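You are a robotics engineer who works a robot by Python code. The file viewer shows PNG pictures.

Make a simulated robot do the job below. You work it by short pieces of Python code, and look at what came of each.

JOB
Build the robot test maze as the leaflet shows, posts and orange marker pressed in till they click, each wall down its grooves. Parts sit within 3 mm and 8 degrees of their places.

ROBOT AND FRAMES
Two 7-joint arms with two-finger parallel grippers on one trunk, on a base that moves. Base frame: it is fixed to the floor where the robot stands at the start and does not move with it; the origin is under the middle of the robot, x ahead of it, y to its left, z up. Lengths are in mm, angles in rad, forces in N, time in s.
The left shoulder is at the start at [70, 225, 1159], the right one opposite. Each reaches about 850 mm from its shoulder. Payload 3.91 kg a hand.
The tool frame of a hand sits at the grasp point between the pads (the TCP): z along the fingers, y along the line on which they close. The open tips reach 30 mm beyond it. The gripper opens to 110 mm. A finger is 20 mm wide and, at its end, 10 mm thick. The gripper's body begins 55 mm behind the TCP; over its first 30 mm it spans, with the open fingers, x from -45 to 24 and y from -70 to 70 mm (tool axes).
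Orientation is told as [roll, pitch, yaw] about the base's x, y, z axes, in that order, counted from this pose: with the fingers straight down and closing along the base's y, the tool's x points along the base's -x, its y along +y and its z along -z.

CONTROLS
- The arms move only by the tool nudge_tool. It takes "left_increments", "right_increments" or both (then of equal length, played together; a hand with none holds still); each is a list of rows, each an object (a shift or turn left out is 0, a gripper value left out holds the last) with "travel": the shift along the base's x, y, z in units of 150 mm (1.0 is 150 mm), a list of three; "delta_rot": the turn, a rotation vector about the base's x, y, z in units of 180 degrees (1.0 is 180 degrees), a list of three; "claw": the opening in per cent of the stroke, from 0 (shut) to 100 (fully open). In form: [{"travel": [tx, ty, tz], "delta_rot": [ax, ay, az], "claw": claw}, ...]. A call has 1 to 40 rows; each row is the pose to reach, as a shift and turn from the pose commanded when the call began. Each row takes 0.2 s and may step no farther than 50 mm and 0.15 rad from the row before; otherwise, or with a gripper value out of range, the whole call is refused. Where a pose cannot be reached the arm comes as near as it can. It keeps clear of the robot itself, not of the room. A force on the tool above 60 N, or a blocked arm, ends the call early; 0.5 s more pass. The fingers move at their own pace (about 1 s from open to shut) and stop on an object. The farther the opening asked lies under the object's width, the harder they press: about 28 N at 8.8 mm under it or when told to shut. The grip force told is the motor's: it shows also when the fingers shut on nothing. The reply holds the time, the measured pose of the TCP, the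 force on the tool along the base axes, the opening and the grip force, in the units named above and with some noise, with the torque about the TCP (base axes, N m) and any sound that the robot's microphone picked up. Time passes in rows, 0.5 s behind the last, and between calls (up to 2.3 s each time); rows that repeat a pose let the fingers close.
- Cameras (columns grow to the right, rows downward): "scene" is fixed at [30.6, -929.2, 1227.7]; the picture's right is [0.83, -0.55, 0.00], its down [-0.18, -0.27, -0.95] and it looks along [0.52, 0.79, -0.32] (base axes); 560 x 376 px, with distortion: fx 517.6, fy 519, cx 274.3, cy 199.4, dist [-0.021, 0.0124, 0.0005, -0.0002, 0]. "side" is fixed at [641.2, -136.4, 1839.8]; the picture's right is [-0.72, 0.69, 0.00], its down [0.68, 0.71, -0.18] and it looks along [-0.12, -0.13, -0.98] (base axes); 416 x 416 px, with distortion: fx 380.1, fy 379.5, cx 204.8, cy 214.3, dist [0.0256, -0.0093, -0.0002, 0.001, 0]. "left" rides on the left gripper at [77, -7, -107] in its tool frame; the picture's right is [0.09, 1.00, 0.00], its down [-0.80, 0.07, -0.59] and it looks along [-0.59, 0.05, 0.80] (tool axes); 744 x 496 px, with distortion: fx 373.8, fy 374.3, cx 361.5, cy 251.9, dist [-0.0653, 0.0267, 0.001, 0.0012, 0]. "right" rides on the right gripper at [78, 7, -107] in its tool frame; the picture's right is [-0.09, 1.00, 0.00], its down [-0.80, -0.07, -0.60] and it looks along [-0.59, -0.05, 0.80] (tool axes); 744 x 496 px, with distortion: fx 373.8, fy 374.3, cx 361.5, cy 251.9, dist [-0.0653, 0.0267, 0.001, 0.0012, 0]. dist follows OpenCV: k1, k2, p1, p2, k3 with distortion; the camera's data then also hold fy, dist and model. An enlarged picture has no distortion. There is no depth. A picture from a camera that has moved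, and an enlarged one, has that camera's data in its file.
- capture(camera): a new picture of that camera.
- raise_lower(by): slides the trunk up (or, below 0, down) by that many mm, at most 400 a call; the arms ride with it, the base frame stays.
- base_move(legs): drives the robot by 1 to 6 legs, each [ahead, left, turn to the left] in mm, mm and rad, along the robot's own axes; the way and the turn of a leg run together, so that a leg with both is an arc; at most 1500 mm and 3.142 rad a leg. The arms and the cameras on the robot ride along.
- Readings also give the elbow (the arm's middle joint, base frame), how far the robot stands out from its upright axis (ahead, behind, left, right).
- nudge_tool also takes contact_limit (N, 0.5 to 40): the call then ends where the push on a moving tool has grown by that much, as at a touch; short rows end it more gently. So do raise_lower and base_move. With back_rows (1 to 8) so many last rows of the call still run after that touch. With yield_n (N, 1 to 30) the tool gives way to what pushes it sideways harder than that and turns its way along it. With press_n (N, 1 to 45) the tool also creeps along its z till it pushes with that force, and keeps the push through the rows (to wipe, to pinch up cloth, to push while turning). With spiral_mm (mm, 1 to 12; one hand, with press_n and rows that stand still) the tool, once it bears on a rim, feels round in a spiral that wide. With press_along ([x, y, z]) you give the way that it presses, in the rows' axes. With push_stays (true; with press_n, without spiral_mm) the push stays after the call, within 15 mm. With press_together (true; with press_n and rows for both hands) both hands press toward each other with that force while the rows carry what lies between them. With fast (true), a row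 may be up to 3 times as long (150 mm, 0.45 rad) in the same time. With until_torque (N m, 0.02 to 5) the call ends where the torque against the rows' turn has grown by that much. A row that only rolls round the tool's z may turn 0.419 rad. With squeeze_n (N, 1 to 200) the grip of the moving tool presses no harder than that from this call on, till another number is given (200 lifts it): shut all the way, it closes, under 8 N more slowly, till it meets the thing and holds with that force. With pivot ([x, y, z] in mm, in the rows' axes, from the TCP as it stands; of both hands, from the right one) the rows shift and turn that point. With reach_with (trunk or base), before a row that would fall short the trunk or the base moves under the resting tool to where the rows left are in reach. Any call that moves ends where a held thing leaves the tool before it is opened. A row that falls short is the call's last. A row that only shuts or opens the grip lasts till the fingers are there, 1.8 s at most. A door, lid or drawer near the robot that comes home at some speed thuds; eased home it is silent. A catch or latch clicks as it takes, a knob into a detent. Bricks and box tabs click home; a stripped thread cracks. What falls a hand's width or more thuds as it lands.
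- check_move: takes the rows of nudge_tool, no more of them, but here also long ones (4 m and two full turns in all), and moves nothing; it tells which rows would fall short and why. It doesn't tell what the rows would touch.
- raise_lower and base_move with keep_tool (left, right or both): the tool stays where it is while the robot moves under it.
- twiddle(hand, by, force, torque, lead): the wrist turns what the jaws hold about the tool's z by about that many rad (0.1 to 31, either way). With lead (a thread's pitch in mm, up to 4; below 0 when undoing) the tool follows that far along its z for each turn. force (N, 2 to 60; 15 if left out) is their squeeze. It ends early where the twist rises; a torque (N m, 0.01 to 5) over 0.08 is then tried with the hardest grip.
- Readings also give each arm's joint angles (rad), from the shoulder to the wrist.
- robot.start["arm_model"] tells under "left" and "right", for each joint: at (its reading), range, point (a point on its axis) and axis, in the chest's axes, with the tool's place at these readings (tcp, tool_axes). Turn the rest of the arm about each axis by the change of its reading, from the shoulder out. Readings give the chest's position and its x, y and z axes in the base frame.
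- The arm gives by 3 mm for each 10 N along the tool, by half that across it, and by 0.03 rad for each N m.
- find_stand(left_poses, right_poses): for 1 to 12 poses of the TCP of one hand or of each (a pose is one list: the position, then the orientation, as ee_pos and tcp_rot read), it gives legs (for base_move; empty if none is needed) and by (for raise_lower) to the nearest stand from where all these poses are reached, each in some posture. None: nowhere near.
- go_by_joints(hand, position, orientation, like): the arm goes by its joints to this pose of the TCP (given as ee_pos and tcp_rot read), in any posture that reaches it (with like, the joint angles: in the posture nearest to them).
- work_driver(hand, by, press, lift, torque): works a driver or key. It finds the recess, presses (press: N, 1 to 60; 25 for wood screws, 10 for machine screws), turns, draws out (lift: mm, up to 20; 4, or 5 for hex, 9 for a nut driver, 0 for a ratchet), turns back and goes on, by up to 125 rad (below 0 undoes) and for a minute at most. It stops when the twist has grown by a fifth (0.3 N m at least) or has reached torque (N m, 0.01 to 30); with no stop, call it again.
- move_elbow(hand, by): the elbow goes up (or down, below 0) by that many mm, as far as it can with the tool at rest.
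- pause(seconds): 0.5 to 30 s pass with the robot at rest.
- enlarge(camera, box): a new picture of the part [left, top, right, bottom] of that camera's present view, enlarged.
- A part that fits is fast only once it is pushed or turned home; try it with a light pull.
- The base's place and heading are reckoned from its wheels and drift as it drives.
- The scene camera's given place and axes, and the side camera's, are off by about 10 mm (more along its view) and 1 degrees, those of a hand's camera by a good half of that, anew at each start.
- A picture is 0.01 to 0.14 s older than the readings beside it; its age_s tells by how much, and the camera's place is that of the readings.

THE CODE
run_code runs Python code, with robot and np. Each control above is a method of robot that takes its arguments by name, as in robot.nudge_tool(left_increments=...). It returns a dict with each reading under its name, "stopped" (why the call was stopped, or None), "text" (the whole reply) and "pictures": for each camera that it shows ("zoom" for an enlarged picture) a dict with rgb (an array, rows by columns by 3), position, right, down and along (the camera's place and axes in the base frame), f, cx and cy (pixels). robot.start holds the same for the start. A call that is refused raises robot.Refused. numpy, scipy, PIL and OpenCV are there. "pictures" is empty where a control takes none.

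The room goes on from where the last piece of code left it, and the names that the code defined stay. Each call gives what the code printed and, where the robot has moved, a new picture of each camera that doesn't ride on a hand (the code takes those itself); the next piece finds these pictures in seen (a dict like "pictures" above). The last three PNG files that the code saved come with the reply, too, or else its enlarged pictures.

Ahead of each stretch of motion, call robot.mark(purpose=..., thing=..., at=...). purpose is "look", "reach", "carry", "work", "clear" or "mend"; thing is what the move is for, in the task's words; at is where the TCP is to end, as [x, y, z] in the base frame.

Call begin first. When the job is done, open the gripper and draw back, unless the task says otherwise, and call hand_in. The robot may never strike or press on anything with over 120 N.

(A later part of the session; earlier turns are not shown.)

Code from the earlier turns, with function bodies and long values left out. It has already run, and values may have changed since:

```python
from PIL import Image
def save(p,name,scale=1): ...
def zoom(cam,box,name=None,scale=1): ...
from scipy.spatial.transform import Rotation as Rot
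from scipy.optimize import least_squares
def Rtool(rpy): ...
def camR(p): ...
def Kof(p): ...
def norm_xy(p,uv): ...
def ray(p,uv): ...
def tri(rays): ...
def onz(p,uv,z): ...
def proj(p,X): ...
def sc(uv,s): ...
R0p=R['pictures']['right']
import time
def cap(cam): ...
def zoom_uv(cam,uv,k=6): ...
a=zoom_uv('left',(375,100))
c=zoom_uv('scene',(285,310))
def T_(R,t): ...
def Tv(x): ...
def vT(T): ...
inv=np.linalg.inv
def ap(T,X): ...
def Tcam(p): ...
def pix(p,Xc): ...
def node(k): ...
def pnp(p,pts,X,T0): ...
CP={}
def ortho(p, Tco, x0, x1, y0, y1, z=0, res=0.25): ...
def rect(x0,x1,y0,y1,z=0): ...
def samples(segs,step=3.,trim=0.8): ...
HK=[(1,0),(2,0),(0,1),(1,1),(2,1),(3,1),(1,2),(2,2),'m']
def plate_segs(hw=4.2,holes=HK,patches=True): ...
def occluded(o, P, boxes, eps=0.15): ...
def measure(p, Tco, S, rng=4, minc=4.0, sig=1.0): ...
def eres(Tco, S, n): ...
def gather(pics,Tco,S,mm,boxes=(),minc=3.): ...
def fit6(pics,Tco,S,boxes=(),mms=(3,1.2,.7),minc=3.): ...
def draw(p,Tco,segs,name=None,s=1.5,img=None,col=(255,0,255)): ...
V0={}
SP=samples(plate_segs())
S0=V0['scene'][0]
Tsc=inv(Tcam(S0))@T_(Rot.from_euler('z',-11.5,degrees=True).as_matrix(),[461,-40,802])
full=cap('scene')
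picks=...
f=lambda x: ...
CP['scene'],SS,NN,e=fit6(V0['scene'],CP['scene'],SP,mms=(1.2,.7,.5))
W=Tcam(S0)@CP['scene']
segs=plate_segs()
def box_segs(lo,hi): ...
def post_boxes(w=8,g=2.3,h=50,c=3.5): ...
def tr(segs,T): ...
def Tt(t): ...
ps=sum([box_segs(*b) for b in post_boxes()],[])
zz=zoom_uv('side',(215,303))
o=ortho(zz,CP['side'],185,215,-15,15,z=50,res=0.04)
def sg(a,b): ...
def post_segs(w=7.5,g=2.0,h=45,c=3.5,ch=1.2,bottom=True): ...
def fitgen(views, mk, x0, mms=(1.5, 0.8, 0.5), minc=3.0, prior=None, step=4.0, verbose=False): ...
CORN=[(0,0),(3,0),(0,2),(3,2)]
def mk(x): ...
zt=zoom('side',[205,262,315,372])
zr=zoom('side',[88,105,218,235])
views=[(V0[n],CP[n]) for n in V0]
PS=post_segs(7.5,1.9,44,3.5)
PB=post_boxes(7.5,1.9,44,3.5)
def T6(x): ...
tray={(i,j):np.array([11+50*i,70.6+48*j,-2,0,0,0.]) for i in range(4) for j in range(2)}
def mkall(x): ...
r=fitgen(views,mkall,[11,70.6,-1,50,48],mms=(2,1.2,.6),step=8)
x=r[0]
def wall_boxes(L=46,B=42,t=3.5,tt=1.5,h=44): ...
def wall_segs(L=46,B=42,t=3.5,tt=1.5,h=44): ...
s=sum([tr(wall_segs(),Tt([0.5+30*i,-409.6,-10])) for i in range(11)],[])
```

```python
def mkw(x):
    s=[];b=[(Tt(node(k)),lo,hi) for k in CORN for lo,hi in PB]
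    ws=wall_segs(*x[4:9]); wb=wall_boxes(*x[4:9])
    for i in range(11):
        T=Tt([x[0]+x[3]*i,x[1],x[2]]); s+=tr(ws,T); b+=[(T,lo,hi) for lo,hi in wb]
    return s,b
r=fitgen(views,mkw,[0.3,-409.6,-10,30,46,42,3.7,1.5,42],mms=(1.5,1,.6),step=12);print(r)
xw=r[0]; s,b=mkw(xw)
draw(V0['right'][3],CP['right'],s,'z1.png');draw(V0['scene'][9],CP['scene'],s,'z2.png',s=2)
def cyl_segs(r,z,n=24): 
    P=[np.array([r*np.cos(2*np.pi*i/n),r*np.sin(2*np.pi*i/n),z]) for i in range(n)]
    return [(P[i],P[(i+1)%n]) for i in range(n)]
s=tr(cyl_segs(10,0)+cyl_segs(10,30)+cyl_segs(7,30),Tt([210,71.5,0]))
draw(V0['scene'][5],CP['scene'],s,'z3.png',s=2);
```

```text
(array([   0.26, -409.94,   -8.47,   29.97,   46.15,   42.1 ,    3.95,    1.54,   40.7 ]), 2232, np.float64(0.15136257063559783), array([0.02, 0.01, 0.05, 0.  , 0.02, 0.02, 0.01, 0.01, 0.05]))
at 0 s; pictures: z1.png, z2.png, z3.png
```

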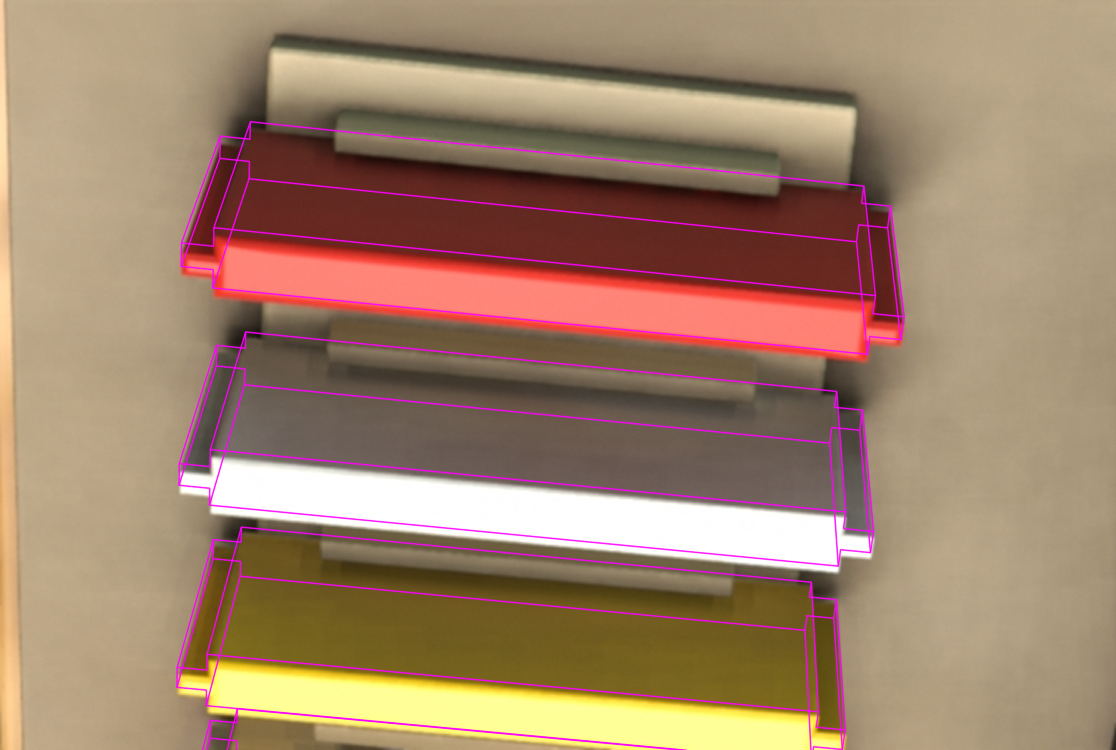

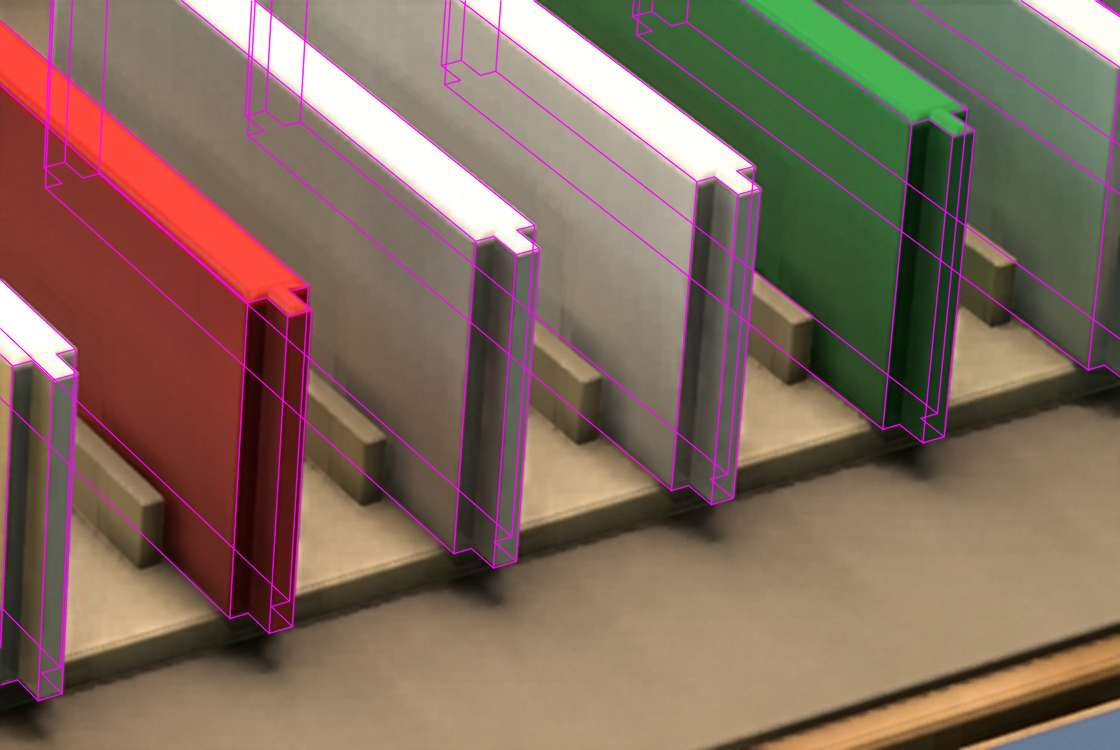

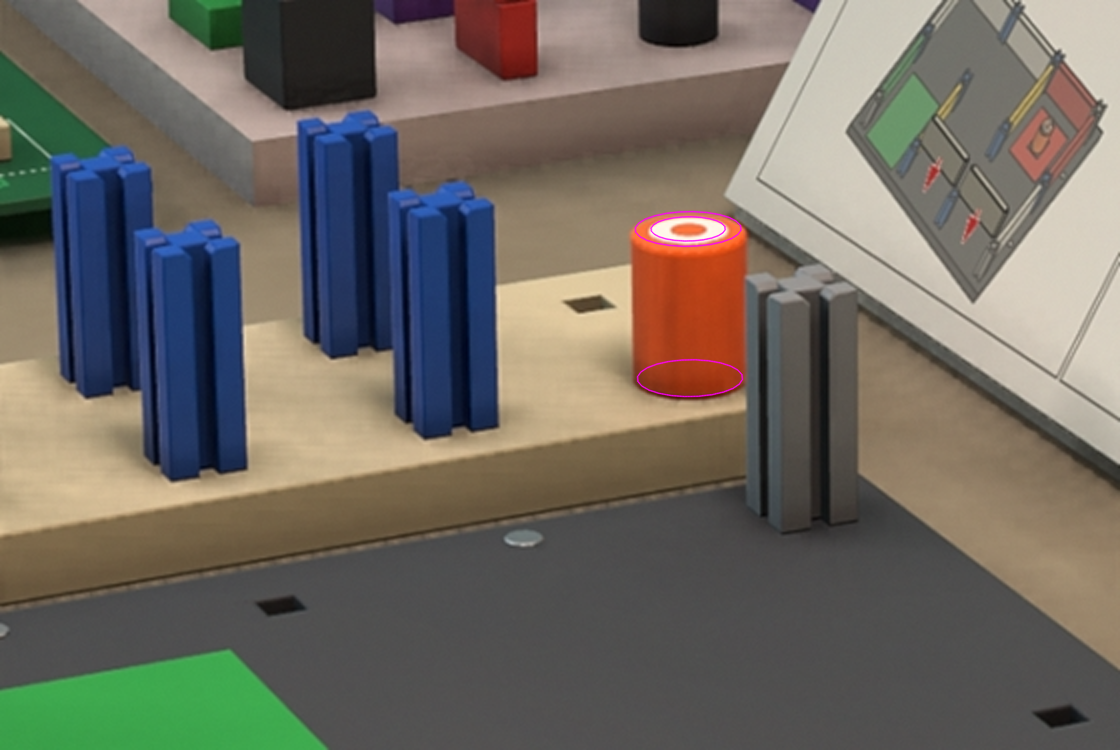

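```python
def pray(nm,p,uv):
    n=norm_xy(p,uv)[0]; T=inv(CP[nm]); d=T[:3,:3]@np.r_[n,1]; return T[:3,3],d/np.linalg.norm(d)
sF=cap('side')
for a_,b_ in [((466,138),(66,270)),((397,267),(148,245)),((301,201),(230,380))]:
    print(tri([pray('scene',full,a_),pray('side',sF,b_)]))
TP=T_(Rot.from_euler('z',-11.5,degrees=True).as_matrix(),[460,-41,804]); YAW=np.radians(-11.5)
def pose(P,yaw): return [float(v) for v in ap(TP,P)]+[0,0,float(YAW+np.radians(yaw))]
def rows_to(r,hand,P,yaw):
    p=np.array(r[hand+'_ee_pos']); q=pose(P,yaw)
    return [{'travel':list((np.array(q[:3])-p)/150),'delta_rot':[0,0,q[5]/np.pi]}]
st=robot.start
for hand in('left','right'):
    for nm,P,yaws in [('t00',[10,71,45],[0,90,-90]),('t31',[160,120,45],[0,90,-90]),('mk',[210,71,35],[0,90,-90]),('31',[100,-300,45],[0,90,-90]),('22',[200,-200,45],[0,90,-90]),('w0',[0,-410,45],[90,-90]),('w10',[300,-410,45],[90,-90]),('far',[200,-50,45],[90,-90]),('near',[0,-250,45],[90,-90])]:
        for y in yaws:
            c=robot.check_move(**{hand+'_increments':rows_to(st,hand,P,y)})
            print(hand,nm,y,c['text'][:230].replace('\n',' '))
```

```text
it does with the base 0.0 mm ahead and -300.0 to the left; with reac
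left 31 90 left hand would fall short: row 1 (row 1: the arm would meet the robot's body; short by 365.0 mm and 1.134 rad; no clear posture reaches the last pose from here; it does with the base 0.0 mm ahead and -300.0 to the left; with reac
left 31 -90 left hand would fall short: row 1 (row 1: the arm would meet the robot's body; short by 371.0 mm and 1.501 rad; no clear posture reaches the last pose from here; it does with the base 0.0 mm ahead and -300.0 to the left; with reac
left 22 0 left hand would fall short: row 1 (row 1: the arm would meet the robot's body; short by 355.0 mm and 0.175 rad; no clear posture reaches the last pose from here; it does with the base 141.0 mm ahead and -141.0 to the left; with re
left 22 90 left hand would fall short: row 1 (row 1: the arm would meet the robot's body; short by 354.0 mm and 1.152 rad; no clear posture reaches the last pose from here; it does with the base 0.0 mm ahead and -300.0 to the left; with reac
left 22 -90 left hand would fall short: row 1 (row 1: the arm would meet the robot's body; short by 358.0 mm and 1.501 rad; no clear posture reaches the last pose from here; it does with the base 141.0 mm ahead and -141.0 to the left; with re
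left w0 90 left hand would fall short: row 1 (row 1: the arm would meet the robot's body; short by 422.0 mm and 1.152 rad; no clear posture reaches the last pose from here; it does with the base 0.0 mm ahead and -300.0 to the left and the tr
left w0 -90 left hand would fall short: row 1 (row 1: the arm would meet the robot's body; short by 426.0 mm and 1.501 rad; no clear posture reaches the last pose from here; it does with the base 0.0 mm ahead and -300.0 to the left; with reac
left w10 90 left hand would fall short: row 1 (row 1: the arm would meet the robot's body; short by 538.0 mm and 1.239 rad; no clear posture reaches the last pose from here; it does with the base 424.0 mm ahead and -424.0 to the left; with re
left w10 -90 left hand would fall short: row 1 (row 1: the arm would meet the robot's body; short by 540.0 mm and 1.623 rad; no clear posture reaches the last pose from here; it does with the base 424.0 mm ahead and -424.0 to the left; with re
left far 90 left hand would fall short: row 1 (row 1: the arm would meet the robot's body; short by 251.0 mm and 0.89 rad; no clear posture reaches the last pose from here; it does with the base 71.0 mm ahead and -71.0 to the left; it does wi
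left far -90 left hand would fall short: row 1 (row 1: the arm would meet the robot's body; short by 307.0 mm and 1.414 rad; no clear posture reaches the last pose from here; it does with the base 71.0 mm ahead and -71.0 to the left; it does w
left near 90 left hand would fall short: row 1 (row 1: the arm would meet the robot's body; short by 290.0 mm and 1.012 rad; no clear posture reaches the last pose from here; it does with the base 0.0 mm ahead and -200.0 to the left; it does w
left near -90 left hand would fall short: row 1 (row 1: the arm would meet the robot's body; short by 303.0 mm and 1.361 rad; no clear posture reaches the last pose from here; it does with the base 0.0 mm ahead and -200.0 to the left; with reac
right t00 0 right hand would fall short: row 1 (row 1: the arm would meet the other arm; short by 240.0 mm and 0.087 rad; the last pose is in reach with the trunk moved by 50.0 mm; with reach_with the robot looks for a place from which the ro
right t00 90 right hand would fall short: row 1 (row 1: the arm would meet the other arm; short by 239.0 mm and 0.576 rad; the last pose is in reach with the trunk moved by 50.0 mm; with reach_with the robot looks for a place from which the ro
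right t00 -90 right hand would fall short: row 1 (row 1: joint 5, 7 at its end (1 is at the shoulder); short by 414.0 mm and 1.292 rad; the last pose is in reach with the trunk moved by 50.0 mm; with reach_with the robot looks for a place from 
right t31 0 right hand would fall short: row 1 (row 1: the arm would meet the other arm; short by 329.0 mm and 0.105 rad; no clear posture reaches the last pose from here; it does with the base 0.0 mm ahead and 100.0 to the left; it does with
right t31 90 right hand would fall short: row 1 (row 1: the arm would meet the other arm; short by 330.0 mm and 0.698 rad; another posture of the arm reaches the last pose; with reach_with the robot looks for a place from which the rows are in
right t31 -90 right hand would fall short: row 1 (row 1: joint 5, 7 at its end (1 is at the shoulder); short by 465.0 mm and 1.257 rad; another posture of the arm reaches the last pose; with reach_with the robot looks for a place from which the
right mk 0 right hand would fall short: row 1 (row 1: the arm would meet the other arm; short by 301.0 mm and 0.087 rad; another posture of the arm reaches the last pose; with reach_with the robot looks for a place from which the rows are in
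right mk 90 right hand would fall short: row 1 (row 1: the arm would meet the other arm; short by 301.0 mm and 0.628 rad; another posture of the arm reaches the last pose; with reach_with the robot looks for a place from which the rows are in
right mk -90 right hand would fall short: row 1 (row 1: joint 5, 7 at its end (1 is at the shoulder); short by 441.0 mm and 1.204 rad; another posture of the arm reaches the last pose; with reach_with the robot looks for a place from which the
right 31 0 every row is in reach
right 31 90 every row is in reach
right 31 -90 right hand would fall short: row 1 (row 1: joint 5, 7 at its end (1 is at the shoulder); short by 197.0 mm and 0.925 rad; another posture of the arm reaches the last pose; with reach_with the robot looks for a place from which the
right 22 0 right hand would fall short: row 1 (row 1: joint 1, 2 at its end (1 is at the shoulder); short by 56.0 mm and 0.017 rad; another posture of the arm reaches the last pose; with reach_with the robot looks for a place from which the 
right 22 90 right hand would fall short: row 1 (row 1: joint 1, 2 at its end (1 is at the shoulder); short by 56.0 mm and 0.157 rad; another posture of the arm reaches the last pose; with reach_with the robot looks for a place from which the 
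right 22 -90 right hand would fall short: row 1 (row 1: joint 5, 7 at its end (1 is at the shoulder); short by 262.0 mm and 0.995 rad; another posture of the arm reaches the last pose; with reach_with the robot looks for a place from which the
right w0 90 every row is in reach
right w0 -90 right hand would fall short: row 1 (row 1: joint 5, 7 at its end (1 is at the shoulder); short by 141.0 mm and 0.785 rad; another posture of the arm reaches the last pose; with reach_with the robot looks for a place from which the
right w10 90 right hand would fall short: row 1 (row 1: joint 1, 2 at its end (1 is at the shoulder); short by 93.0 mm and 0.244 rad; the last pose is in reach with the trunk moved by -100.0 mm; with reach_with the robot looks for a place from
right w10 -90 right hand would fall short: row 1 (row 1: joint 1, 7 at its end (1 is at the shoulder); short by 132.0 mm and 0.454 rad; the last pose is in reach with the trunk moved by -100.0 mm; with reach_with the robot looks for a place fro
right far 90 right hand would fall short: row 1 (row 1: joint 1, 2 at its end (1 is at the shoulder); short by 154.0 mm and 0.384 rad; another posture of the arm reaches the last pose; with reach_with the robot looks for a place from which the
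right far -90 right hand would fall short: row 1 (row 1: joint 5, 7 at its end (1 is at the shoulder); short by 353.0 mm and 1.134 rad; another posture of the arm reaches the last pose; with reach_with the robot looks for a place from which the
right near 90 every row is in reach
right near -90 right hand would fall short: row 1 (row 1: joint 5, 7 at its end (1 is at the shoulder); short by 207.0 mm and 1.03 rad; another posture of the arm reaches the last pose; with reach_with the robot looks for a place from which the
at 0 s; pictures: scene, side
```

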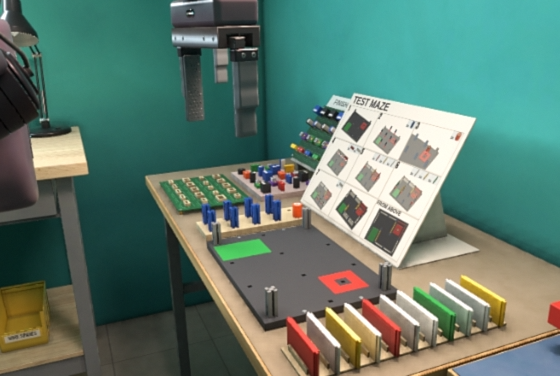

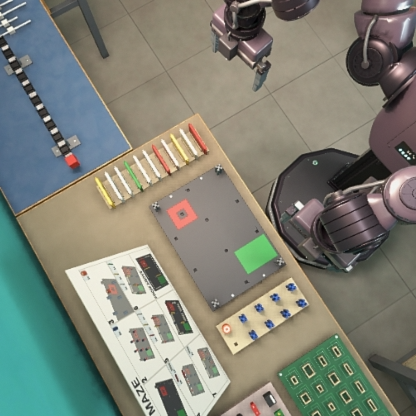

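```python
for a_,b_ in [((466,138),(66,270)),((397,267),(148,245)),((301,201),(230,380))]:
    print(tri([pray('scene',full,a_),pray('side',sF,b_)]))
AM=robot.start['arm_model']
def rotm(a,t):
    K=np.array([[0,-a[2],a[1]],[a[2],0,-a[0]],[-a[1],a[0],0]]); return np.eye(3)+np.sin(t)*K+(1-np.cos(t))*K@K
ARM={}
for h in AM:
    m=AM[h]; ax=np.array(m['axis']); ax/=np.linalg.norm(ax,axis=1)[:,None]
    U,_,Vt=np.linalg.svd(np.array(m['tool_axes']).T)
    ARM[h]=dict(at=np.array(m['at']),rng=np.array(m['range']),pt=np.array(m['point']),ax=ax,T=T_(U@Vt,m['tcp']))
def fk(h,q,full=False):
    m=ARM[h]; T=np.eye(4); P=[];A=[]
    for i in range(7):
        P.append(ap(T,m['pt'][i])); A.append(T[:3,:3]@m['ax'][i])
        Rr=rotm(m['ax'][i],q[i]-m['at'][i]); T=T@T_(Rr,m['pt'][i]-Rr@m['pt'][i])
    T=T@m['T']
    return (T,np.array(P),np.array(A)) if full else T
def ik(h,Tg,q0,it=60,cen=0.0):
    m=ARM[h]; q=np.array(q0,float); lo,hi=m['rng'].T
    for k in range(it):
        T,P,A=fk(h,q,True); e=np.r_[(Tg[:3,3]-T[:3,3])/300,Rot.from_matrix(Tg[:3,:3]@T[:3,:3].T).as_rotvec()]
        if np.linalg.norm(e)<1e-4 and (cen==0 or k>it-10): break
        J=np.vstack([np.cross(A,T[:3,3]-P).T/300,A.T])
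        Jp=J.T@inv(J@J.T+1e-3*np.eye(6)); dq=Jp@e
        if cen and k<it-10:
            g=1/np.maximum(q-lo,.05)**2-1/np.maximum(hi-q,.05)**2; dn=(np.eye(7)-np.linalg.pinv(J)@J)@g*cen; dq+=dn/max(1,np.abs(dn).max()/.1)
        q=np.clip(q+dq/max(1,np.abs(dq).max()/.4),lo,hi)
    T=fk(h,q); err=np.linalg.norm(Tg[:3,3]-T[:3,3])+300*Rot.from_matrix(Tg[:3,:3]@T[:3,:3].T).magnitude()
    return q,err,np.minimum(q-lo,hi-q).min()
def Tgoal(P,yaw,base=(0,0,0),zc=1159):
    Tw=T_(Rtool([0,0,YAW+np.radians(yaw)]),ap(TP,P))
    Tc=T_(Rot.from_euler('z',base[2]).as_matrix(),[base[0]+2.5,base[1]-2.5,zc]); return inv(Tc)@Tw
rg=np.random.default_rng(0)
def sols(h,Tg,n=25):
    out=[]
    for i in range(n):
        q,e,mg=ik(h,Tg,rg.uniform(*ARM[h]['rng'].T),it=70,cen=0.05)
        if e<1 and not any(np.abs(q-o[0]).max()<.3 for o in out): out.append((q,mg,fk(h,q,True)[1][3]))
    return sorted(out,key=lambda o:-o[1])
for h,P,y in [('right',[100,-250,45],0),('right',[100,-250,45],90),('right',[100,-250,45],-90),('left',[100,0,45],0),('left',[100,0,45],-90)]:
    print(h,P,y)
    for o in sols(h,Tgoal(P,y)): print('  ',o[0],round(o[1],2),o[2])
```

```text
(array([ 424.13, -226.44,  218.36]), [12.48, 12.48])
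(array([ 274.6 , -227.08,   -8.99]), [0.6, 0.6])
(array([271.18, 185.6 ,  -7.56]), [0.44, 0.44])
right [100, -250, 45] 0
   [ 1.87  0.85 -2.17  1.59 -1.2   0.19  2.49] 0.27 [ 270.82 -437.99   52.05]
   [-1.07  2.41  0.64  1.64 -0.97  0.33  2.61] 0.08 [ 277.91 -414.02   97.8 ]
   [ 2.04 -0.34  2.44  1.66  0.84  0.38 -2.64] 0.06 [ 330.02 -135.08  117.57]
right [100, -250, 45] 90
   [ 1.88  0.85 -2.18  1.6  -1.19  0.19  0.92] 0.28 [ 271.15 -437.15   54.22]
   [-1.07  2.41  0.63  1.64 -0.96  0.33  1.04] 0.08 [ 278.13 -413.22   98.9 ]
   [ 2.05 -0.33  2.46  1.66  0.82  0.39  2.06] 0.07 [ 329.6  -138.11  120.73]
right [100, -250, 45] -90
   [ 1.88  0.85 -2.19  1.6  -1.18  0.2  -2.22] 0.28 [ 271.34 -436.7    55.29]
   [-1.07  2.41  0.64  1.64 -0.97  0.33 -2.1 ] 0.08 [ 278.01 -413.78   98.05]
   [ 2.03 -0.35  2.42  1.66  0.86  0.38 -1.06] 0.06 [ 330.29 -133.28  115.6 ]
left [100, 0, 45] 0
   [ 1.71 -0.23 -2.12  0.85 -1.2   0.48  2.51] 0.17 [353.68 140.95  29.38]
   [ 0.7  -0.32 -0.55  1.1   0.45 -1.89 -0.02] 0.08 [ 262.36  122.77 -203.47]
left [100, 0, 45] -90
   [ 1.72 -0.24 -2.16  0.87 -1.17  0.51  0.96] 0.16 [353.02 140.12  33.16]
   [ 0.7  -0.32 -0.55  1.1   0.44 -1.88 -1.58] 0.08 [ 262.15  122.69 -203.63]
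at 0 s; pictures: none, as the robot has not moved
```

```python
tposts=[[10+50*i,71.5+48*j,z] for i in (0,3) for j in (0,1) for z in (45,110)]+[[210,71.5,35]]
holesP=[list(node(k)+[0,0,z]) for k in HK for z in (45,110)]
rackP=[[x,-410,z] for x in (0,150,300) for z in (35,120)]
wallP=[[200,-50,45],[200,-50,120],[150,0,45],[50,0,45],[0,-250,45],[0,-250,120],[200,-250,45]]
def ev(h,Ps,yaw,base,zc,q0):
    out=[]
    for P in Ps:
        q,e,mg=ik(h,Tgoal(P,yaw,base,zc),q0,it=45,cen=0.05); out.append(mg if e<1 else -e/100)
    return np.array(out)
qR=[1.88,0.85,-2.18,1.6,-1.19,0.19,0.92]; qL=[1.72,-0.1,-2.16,0.87,-1.17,0.51,0.96]
for base in [(0,0,0),(50,0,0),(50,80,0),(0,0,-0.2),(50,0,-.2)]:
  for zc in (1100,1160,1220):
    print(base,zc,'R tray %.2f holes %.2f rack %.2f walls %.2f'%tuple(ev('right',Ps,90,base,zc,qR).min() for Ps in (tposts,holesP,rackP,wallP)),' L tray %.2f'%ev('left',tposts,-90,base,zc,qL).min(), ev('left',holesP[::2],-90,base,zc,qL))
```

```text
(0, 0, 0) 1100 R tray -2.28 holes 0.08 rack -4.16 walls 0.13  L tray -2.68 [ 0.11 -1.7   0.17 -1.2  -2.95 -4.82 -2.34 -3.21 -3.35]
(0, 0, 0) 1160 R tray -2.70 holes 0.20 rack -3.00 walls 0.13  L tray -3.15 [ 0.12 -1.86  0.16 -1.42 -3.15 -5.23 -2.63 -3.45 -3.51]
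(0, 0, 0) 1220 R tray -3.00 holes 0.25 rack -3.16 walls 0.20  L tray -3.07 [ 0.1  -2.09  0.12 -1.84 -3.49 -4.26 -2.93 -3.71 -3.86]
(50, 0, 0) 1100 R tray 0.10 holes 0.09 rack -2.62 walls 0.08  L tray 0.04 [ 0.16 -1.28  0.28 -0.25 -2.65 -4.83 -2.12 -2.86 -3.94]
(50, 0, 0) 1160 R tray 0.10 holes 0.16 rack -1.51 walls 0.09  L tray -0.14 [ 0.13 -1.43  0.27 -0.33 -3.32 -4.57 -2.53 -3.04 -4.15]
(50, 0, 0) 1220 R tray -0.31 holes 0.24 rack -1.18 walls 0.20  L tray -1.16 [ 0.13 -1.56  0.26 -0.71 -3.77 -5.12 -2.53 -3.35 -4.02]
(50, 80, 0) 1100 R tray 0.24 holes -0.02 rack -4.66 walls -1.04  L tray -1.69 [-0.88 -3.27  0.   -2.44 -4.29 -5.8  -2.66 -3.92 -4.38]
(50, 80, 0) 1160 R tray 0.31 holes 0.07 rack -2.95 walls -0.29  L tray -2.25 [-0.98 -4.   -0.14 -2.7  -4.48 -6.27 -2.89 -4.22 -4.63]
(50, 80, 0) 1220 R tray 0.33 holes 0.19 rack -3.02 walls 0.08  L tray -2.99 [-1.16 -4.3  -0.56 -2.87 -4.68 -6.61 -3.33 -4.53 -4.76]
(0, 0, -0.2) 1100 R tray -2.85 holes -0.76 rack -3.69 walls -1.54  L tray 0.03 [ 0.38  0.07  0.34  0.21 -1.38 -3.14 -2.2  -2.39 -2.17]
(0, 0, -0.2) 1160 R tray -3.03 holes -0.57 rack -3.61 walls -1.71  L tray -0.05 [ 0.37  0.06  0.35  0.2  -1.54 -3.72 -2.68 -2.64 -2.48]
(0, 0, -0.2) 1220 R tray -3.20 holes -1.35 rack -3.54 walls -2.47  L tray -0.93 [ 0.36  0.06  0.36  0.17 -1.71 -2.93 -2.92 -2.91 -2.89]
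(50, 0, -0.2) 1100 R tray -1.63 holes 0.15 rack -3.57 walls 0.21  L tray 0.26 [ 0.38  0.09  0.37  0.28 -0.72 -3.07 -0.23 -2.37 -2.34]
(50, 0, -0.2) 1160 R tray -2.20 holes 0.28 rack -3.08 walls 0.23  L tray 0.30 [ 0.37  0.08  0.37  0.28 -0.9  -3.23 -0.25 -2.42 -2.62]
(50, 0, -0.2) 1220 R tray -2.85 holes 0.30 rack -3.01 walls 0.17  L tray 0.33 [ 0.36  0.07  0.37  0.26 -1.26 -3.43 -0.8  -2.95 -2.96]
at 0 s; pictures: none, as the robot has not moved
```

```python
from scipy.optimize import minimize
def ikm(h,Tg,q0,cap_=0.5):
    m=ARM[h]; lo,hi=m['rng'].T
    q,e,mg=ik(h,Tg,q0,it=30)
    def con(z):
        T=fk(h,z[:7]); return np.r_[(T[:3,3]-Tg[:3,3])/300,Rot.from_matrix(T[:3,:3]@Tg[:3,:3].T).as_rotvec()]
    def jac(z):
        T,P,A=fk(h,z[:7],True); return np.c_[np.vstack([np.cross(A,T[:3,3]-P).T/300,A.T]),np.zeros(6)]
    G=np.r_[np.c_[np.eye(7),-np.ones(7)],np.c_[-np.eye(7),-np.ones(7)]]
    r=minimize(lambda z:-z[7],np.r_[q,mg],jac=lambda z:np.r_[np.zeros(7),-1],method='SLSQP',constraints=[dict(type='eq',fun=con,jac=jac),dict(type='ineq',fun=lambda z:G@z+np.r_[-lo,hi],jac=lambda z:G)],options=dict(maxiter=30,ftol=1e-4))
    e=np.linalg.norm(con(r.x))*300
    return r.x[:7],e,(r.x[7] if e<1 else -9)
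def ev(h,Ps,yaw,base,zc,q0): return np.array([ikm(h,Tgoal(P,yaw,base,zc),q0)[2] for P in Ps])
t=time.time()
for base in [(80,0,0),(110,0,0),(140,0,0),(110,-40,0),(110,40,0),(100,-20,-.2),(130,-30,-.2),(130,20,-.2)]:
  for zc in (1160,1220,1280):
    print(base,zc,'R tray %.2f holes %.2f rack %.2f walls %.2f'%tuple(ev('right',Ps,90,base,zc,qR).min() for Ps in (tposts,holesP,rackP,wallP)),' L tray %.2f'%ev('left',tposts,-90,base,zc,qL).min(), ev('left',holesP[::2],-90,base,zc,qL))
print(time.time()-t)
```

```text
(80, 0, 0) 1160 R tray 0.23 holes 0.14 rack 0.07 walls 0.10  L tray 0.18 [ 0.17 -0.17  0.33  0.04 -0.43 -9.   -0.31 -9.   -9.  ]
(80, 0, 0) 1220 R tray 0.19 holes 0.22 rack 0.19 walls 0.19  L tray 0.12 [ 0.17 -0.18  0.31  0.02 -9.   -9.   -0.59 -9.   -9.  ]
(80, 0, 0) 1280 R tray 0.10 holes 0.32 rack -0.01 walls 0.29  L tray -0.05 [ 0.16 -9.    0.3  -9.   -0.34 -9.   -9.   -9.   -9.  ]
(110, 0, 0) 1160 R tray 0.30 holes 0.05 rack 0.01 walls 0.03  L tray 0.30 [ 0.17 -0.16  0.35  0.08 -0.39 -9.   -0.25 -9.   -9.  ]
(110, 0, 0) 1220 R tray 0.28 holes 0.12 rack 0.14 walls 0.10  L tray 0.27 [ 0.16 -0.16  0.34  0.07 -0.44 -9.   -0.29 -9.   -9.  ]
(110, 0, 0) 1280 R tray 0.24 holes 0.23 rack 0.29 walls 0.20  L tray 0.18 [ 0.17 -0.15  0.33  0.05 -0.22 -9.   -0.59 -9.   -9.  ]
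(140, 0, 0) 1160 R tray 0.34 holes -0.06 rack -0.10 walls -0.07  L tray 0.33 [ 0.16 -0.17  0.37  0.1  -0.33 -0.72 -0.18 -0.53 -0.63]
(140, 0, 0) 1220 R tray 0.33 holes 0.03 rack 0.06 walls 0.00  L tray 0.35 [ 0.15 -0.16  0.36  0.1  -0.39 -9.   -0.23 -9.   -9.  ]
(140, 0, 0) 1280 R tray 0.31 holes 0.15 rack 0.25 walls 0.12  L tray 0.31 [ 0.16 -0.14  0.35  0.09 -0.47 -9.   -0.48 -9.   -9.  ]
(110, -40, 0) 1160 R tray 0.17 holes 0.05 rack 0.04 walls 0.01  L tray 0.37 [ 0.27 -0.01  0.44  0.21 -0.14 -0.61 -0.08 -0.46 -0.57]
(110, -40, 0) 1220 R tray 0.14 holes 0.13 rack 0.16 walls 0.08  L tray 0.39 [ 0.26 -0.01  0.43  0.2  -0.17 -9.   -0.13 -0.73 -0.35]
(110, -40, 0) 1280 R tray 0.04 holes 0.23 rack 0.28 walls 0.18  L tray 0.34 [ 0.26 -0.    0.42  0.19 -0.27 -9.   -0.2  -9.   -9.  ]
(110, 40, 0) 1160 R tray 0.38 holes 0.03 rack -0.01 walls -0.14  L tray 0.16 [ 0.05 -0.35  0.25 -0.09 -0.55 -9.   -0.37 -9.   -9.  ]
(110, 40, 0) 1220 R tray 0.39 holes 0.14 rack 0.13 walls 0.03  L tray 0.09 [ 4.87e-02 -9.00e+00  2.34e-01 -1.17e-01 -3.68e-01 -9.00e+00 -2.39e+09 -9.00e+00 -9.00e+00]
(110, 40, 0) 1280 R tray 0.36 holes 0.24 rack 0.12 walls 0.23  L tray 0.00 [ 0.05 -0.17  0.22 -0.21 -9.   -9.   -9.   -9.   -9.  ]
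(100, -20, -0.2) 1160 R tray -0.20 holes 0.24 rack -0.02 walls 0.21  L tray 0.26 [ 0.4   0.14  0.42  0.37  0.08 -0.42  0.22 -0.2  -0.29]
(100, -20, -0.2) 1220 R tray -0.19 holes 0.30 rack -0.02 walls 0.26  L tray 0.32 [ 0.39  0.14  0.43  0.36  0.06 -9.    0.19 -0.28 -0.38]
(100, -20, -0.2) 1280 R tray -0.58 holes 0.35 rack -0.25 walls 0.28  L tray 0.38 [ 0.38  0.14  0.45  0.35  0.03 -0.31  0.09 -0.7  -0.61]
(130, -30, -0.2) 1160 R tray -0.12 holes 0.14 rack -0.14 walls 0.10  L tray 0.15 [ 0.4   0.15  0.43  0.4   0.13 -0.36  0.3  -0.11 -0.21]
(130, -30, -0.2) 1220 R tray -0.18 holes 0.21 rack 0.03 walls 0.16  L tray 0.21 [ 0.39  0.14  0.43  0.39  0.12 -0.41  0.29 -0.16 -0.26]
(130, -30, -0.2) 1280 R tray -9.00 holes 0.31 rack 0.23 walls 0.26  L tray 0.31 [ 0.38  0.15  0.45  0.38  0.1  -9.    0.26 -0.22 -0.33]
(130, 20, -0.2) 1160 R tray 0.10 holes 0.14 rack 0.15 walls 0.13  L tray 0.23 [ 0.29  0.    0.44  0.27 -0.08 -0.61  0.12 -0.31 -0.43]
(130, 20, -0.2) 1220 R tray 0.08 holes 0.20 rack 0.17 walls 0.19  L tray 0.29 [ 0.28 -0.    0.44  0.26 -0.11 -0.45  0.07 -0.49 -0.28]
(130, 20, -0.2) 1280 R tray -9.00 holes 0.31 rack -0.09 walls 0.28  L tray 0.38 [ 0.28  0.    0.45  0.25 -0.22 -9.   -0.03 -9.   -9.  ]
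34.43307876586914
at 0 s; pictures: none, as the robot has not moved
```

```python
FA=zoom('right',[90,180,290,335],'z1.png',2); FB=zoom('right',[480,152,680,305],'z2.png',2)
print({k:v for k,v in FA.items() if k!='rgb'},{k:v for k,v in FB.items() if k!='rgb'})
z=zoom('scene',[165,30,275,140],'z3.png',2.5)
```

```text
{'position': array([ 204.7, -406.7, 1260.2]), 'right': array([0.09, 1.  , 0.  ]), 'down': array([ 0.8 , -0.07,  0.59]), 'along': array([ 0.59, -0.05, -0.81]), 'f': 1169.6, 'cx': 923.3, 'cy': 232.6, 'age_s': 0.046} {'position': array([ 204.7, -406.7, 1260.2]), 'right': array([0.09, 1.  , 0.  ]), 'down': array([ 0.8 , -0.07,  0.59]), 'along': array([ 0.59, -0.05, -0.81]), 'f': 1182.4, 'cx': -337.8, 'cy': 327.8, 'age_s': 0.046}
at 0 s; pictures: z1.png, z2.png, z3.png
```

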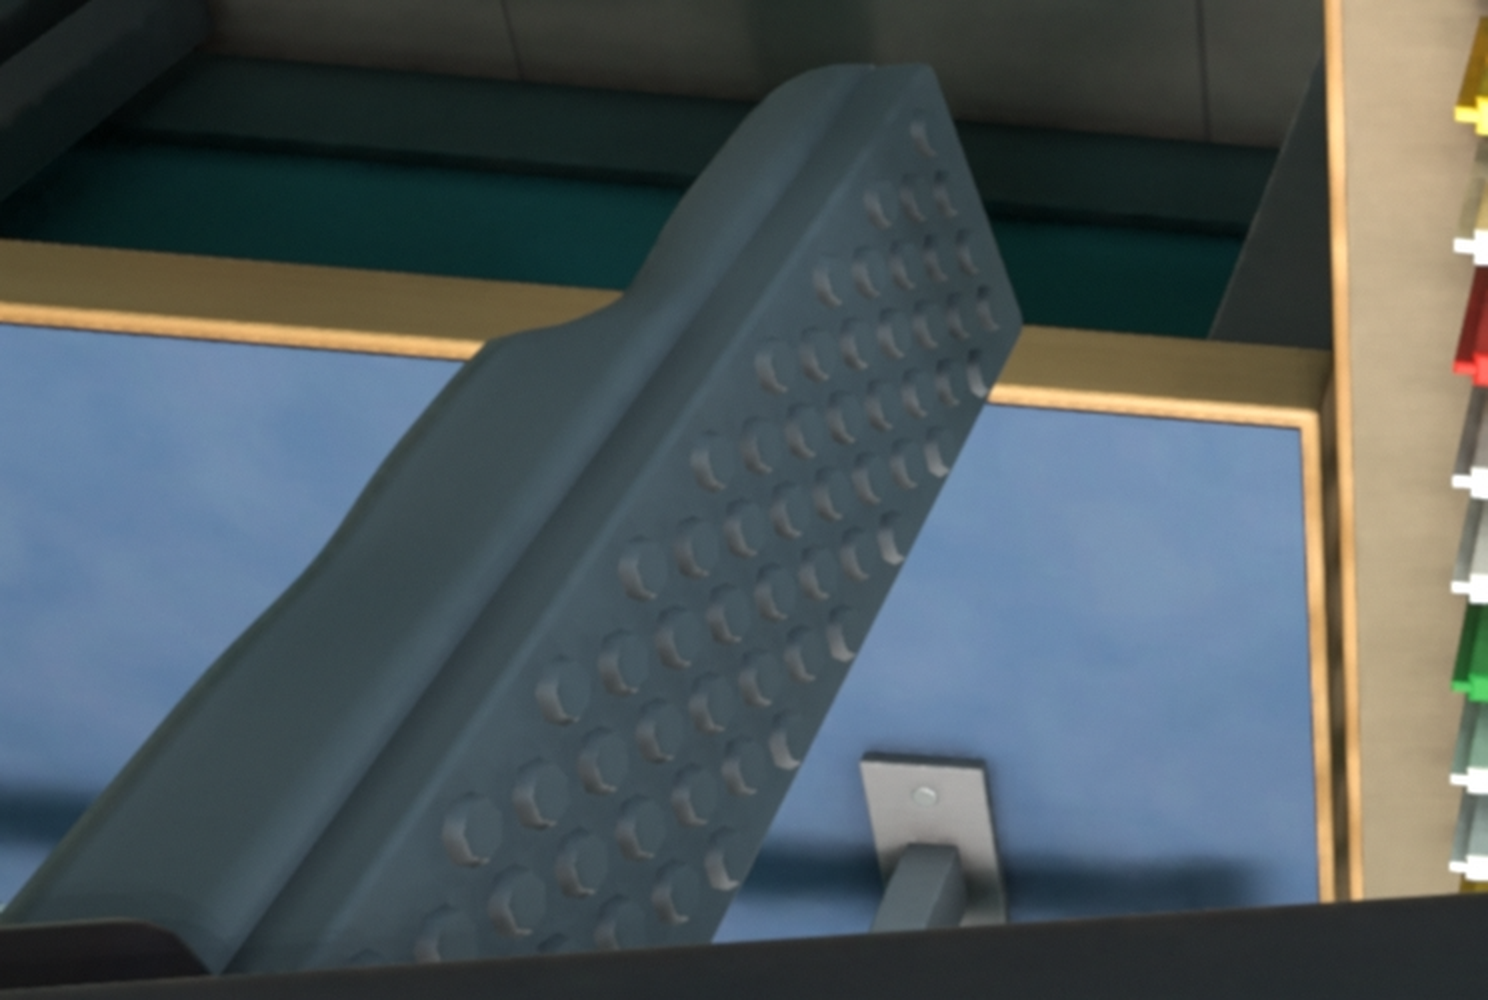

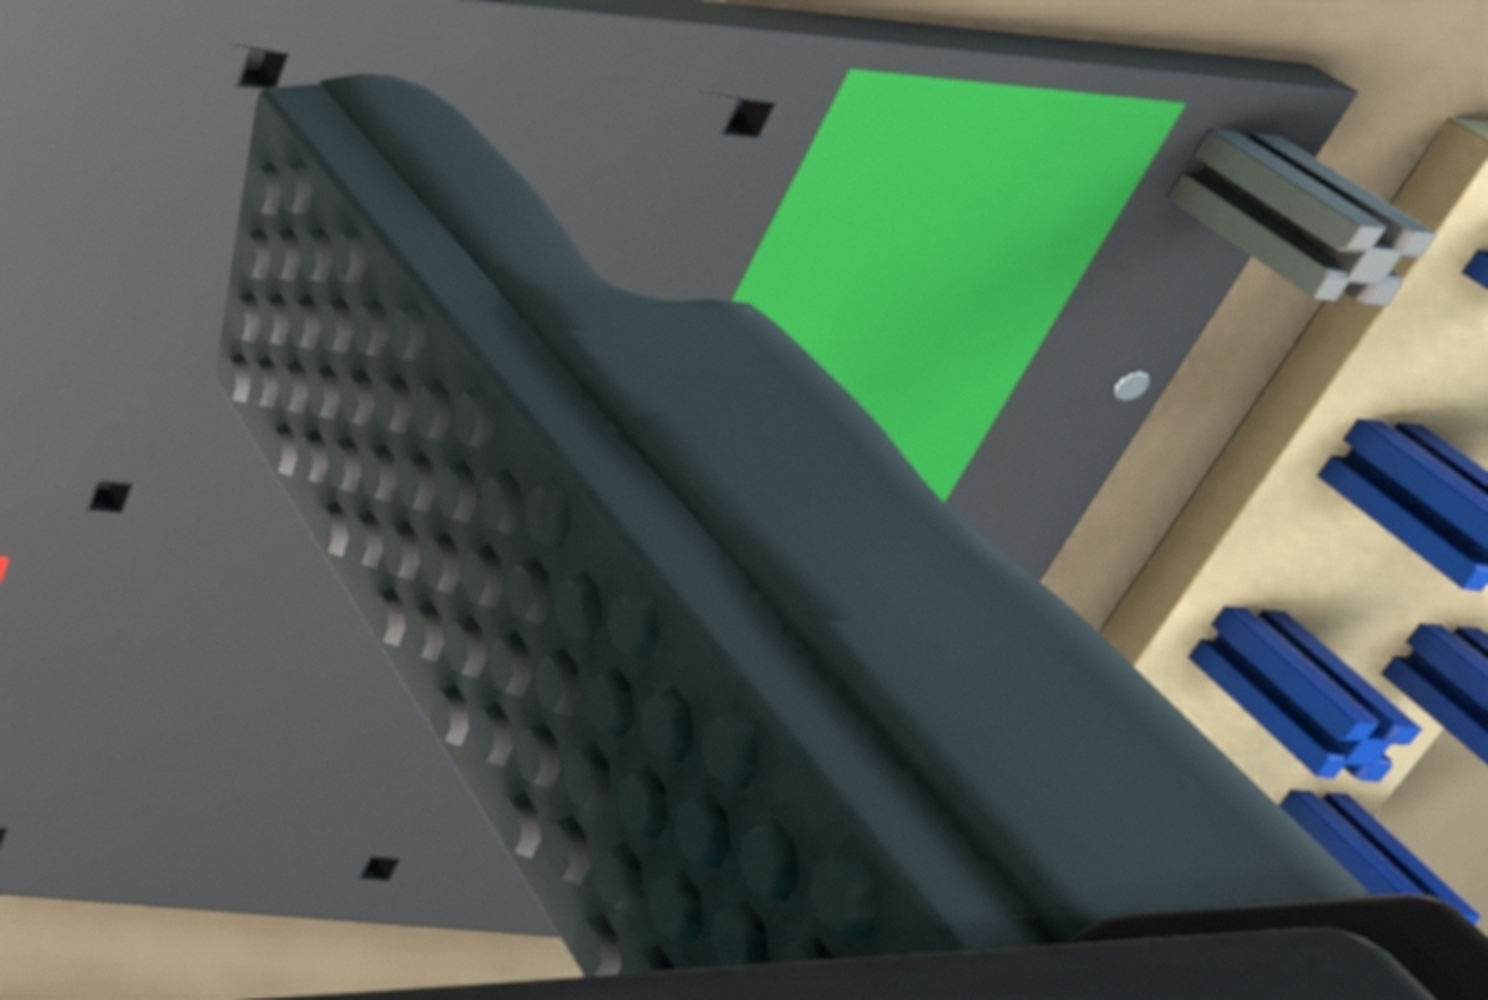

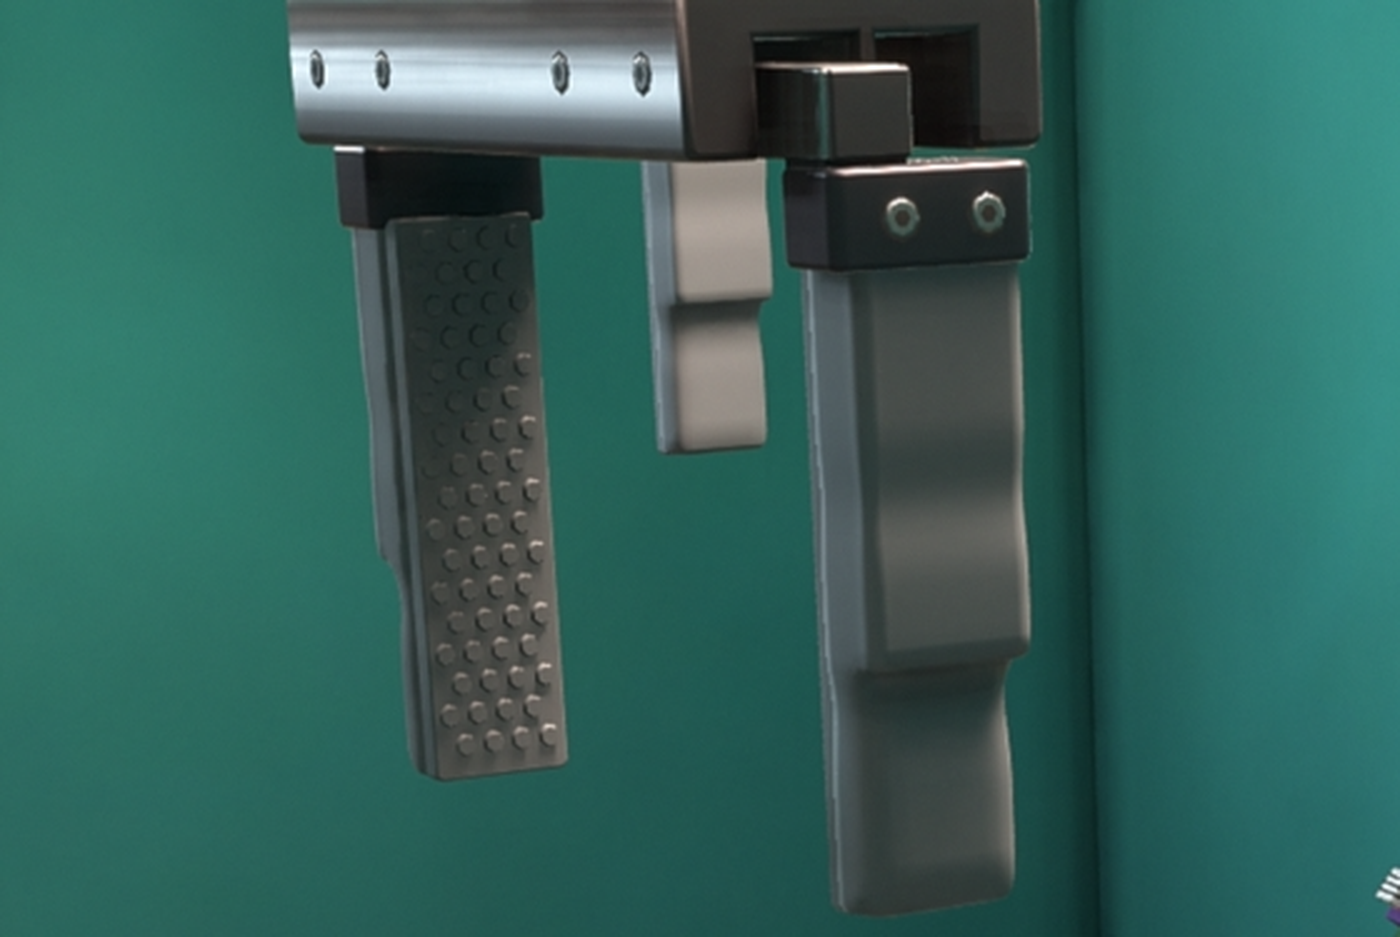

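```python
def Tee(r,h='right'): return T_(Rtool(r[h+'_tcp_rot']),r[h+'_ee_pos'])
TCn=inv(Tee(st))@Tcam(R0p); print(TCn)   # camera in tool frame, nominal
def pad_segs(o=55,w=10,zt=30):
    s=[]
    for sy in(-1,1): s+=[sg((-w,sy*o,zt),(w,sy*o,zt)),sg((-w,sy*o,-30),(-w,sy*o,zt)),sg((w,sy*o,-30),(w,sy*o,zt))]
    return s
pk=[(FA,(10,-55,30),(934,66)),(FA,(-10,-55,30),(1023,322)),(FB,(10,55,30),(258,92)),(FB,(-10,55,30),(216,375))]
ln=[(FA,(-10,-55,0),(714,940)),(FB,(-10,55,0),(585,975)),(FB,(10,55,0),(965,945)),(FA,(10,-55,0),(500,690))]
def f(x):
    T=Tv(x[:6])@inv(TCn); w=x[6]; k=np.array([w/10,1,1])
    e=[pix(p,ap(T,np.array(X)*k))[0]-sc(uv,2) for p,X,uv in pk]
    e+=[eres(T,np.r_[np.array(X)*k,0,0,1][None],norm_xy(p,sc(uv,2)))*8 for p,X,uv in ln]
    return np.concatenate(e)
r=least_squares(f,np.r_[np.zeros(6),10]); print(r.fun,r.x,np.degrees(r.x[:3]))
TC0=inv(Tv(r.x[:6])@inv(TCn)); print(TC0)
im=draw(FA,inv(TCn),pad_segs(),s=2,col=(255,255,0)); draw(FA,inv(TC0),pad_segs(w=r.x[6]),'z1.png',s=2,img=im)
im=draw(FB,inv(TCn),pad_segs(),s=2,col=(255,255,0)); draw(FB,inv(TC0),pad_segs(w=r.x[6]),'z2.png',s=2,img=im)
W=Tee(st)@TC0@CP['right']; print(W[:3,3],Rot.from_matrix(W[:3,:3]).as_euler('xyz',degrees=True))
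Ttp=inv(CP['right'])@inv(TC0)
draw(z,CP['scene']@Ttp,pad_segs(w=r.x[6]),'z3.png',s=2.5);
```

```text
[[  -0.09   -0.8    -0.59   78.41]
 [   1.     -0.07   -0.05    7.27]
 [  -0.     -0.59    0.8  -106.25]
 [   0.      0.      0.      1.  ]]
[-0.53 -1.42  0.9   1.44  0.06 -0.48 -0.69  0.79  1.4  -2.01  1.26 -1.11] [ -0.01  -0.    -0.     1.42  -4.25 -11.39   9.47] [-0.37 -0.22 -0.24]
[[ -0.09  -0.8   -0.59  68.42]
 [  1.    -0.08  -0.05   5.01]
 [ -0.01  -0.59   0.81 -99.54]
 [  0.     0.     0.     1.  ]]
[448.34 -42.18 811.25] [  0.05  -0.02 -11.15]
at 0 s; pictures: z1.png, z2.png, z3.png
```

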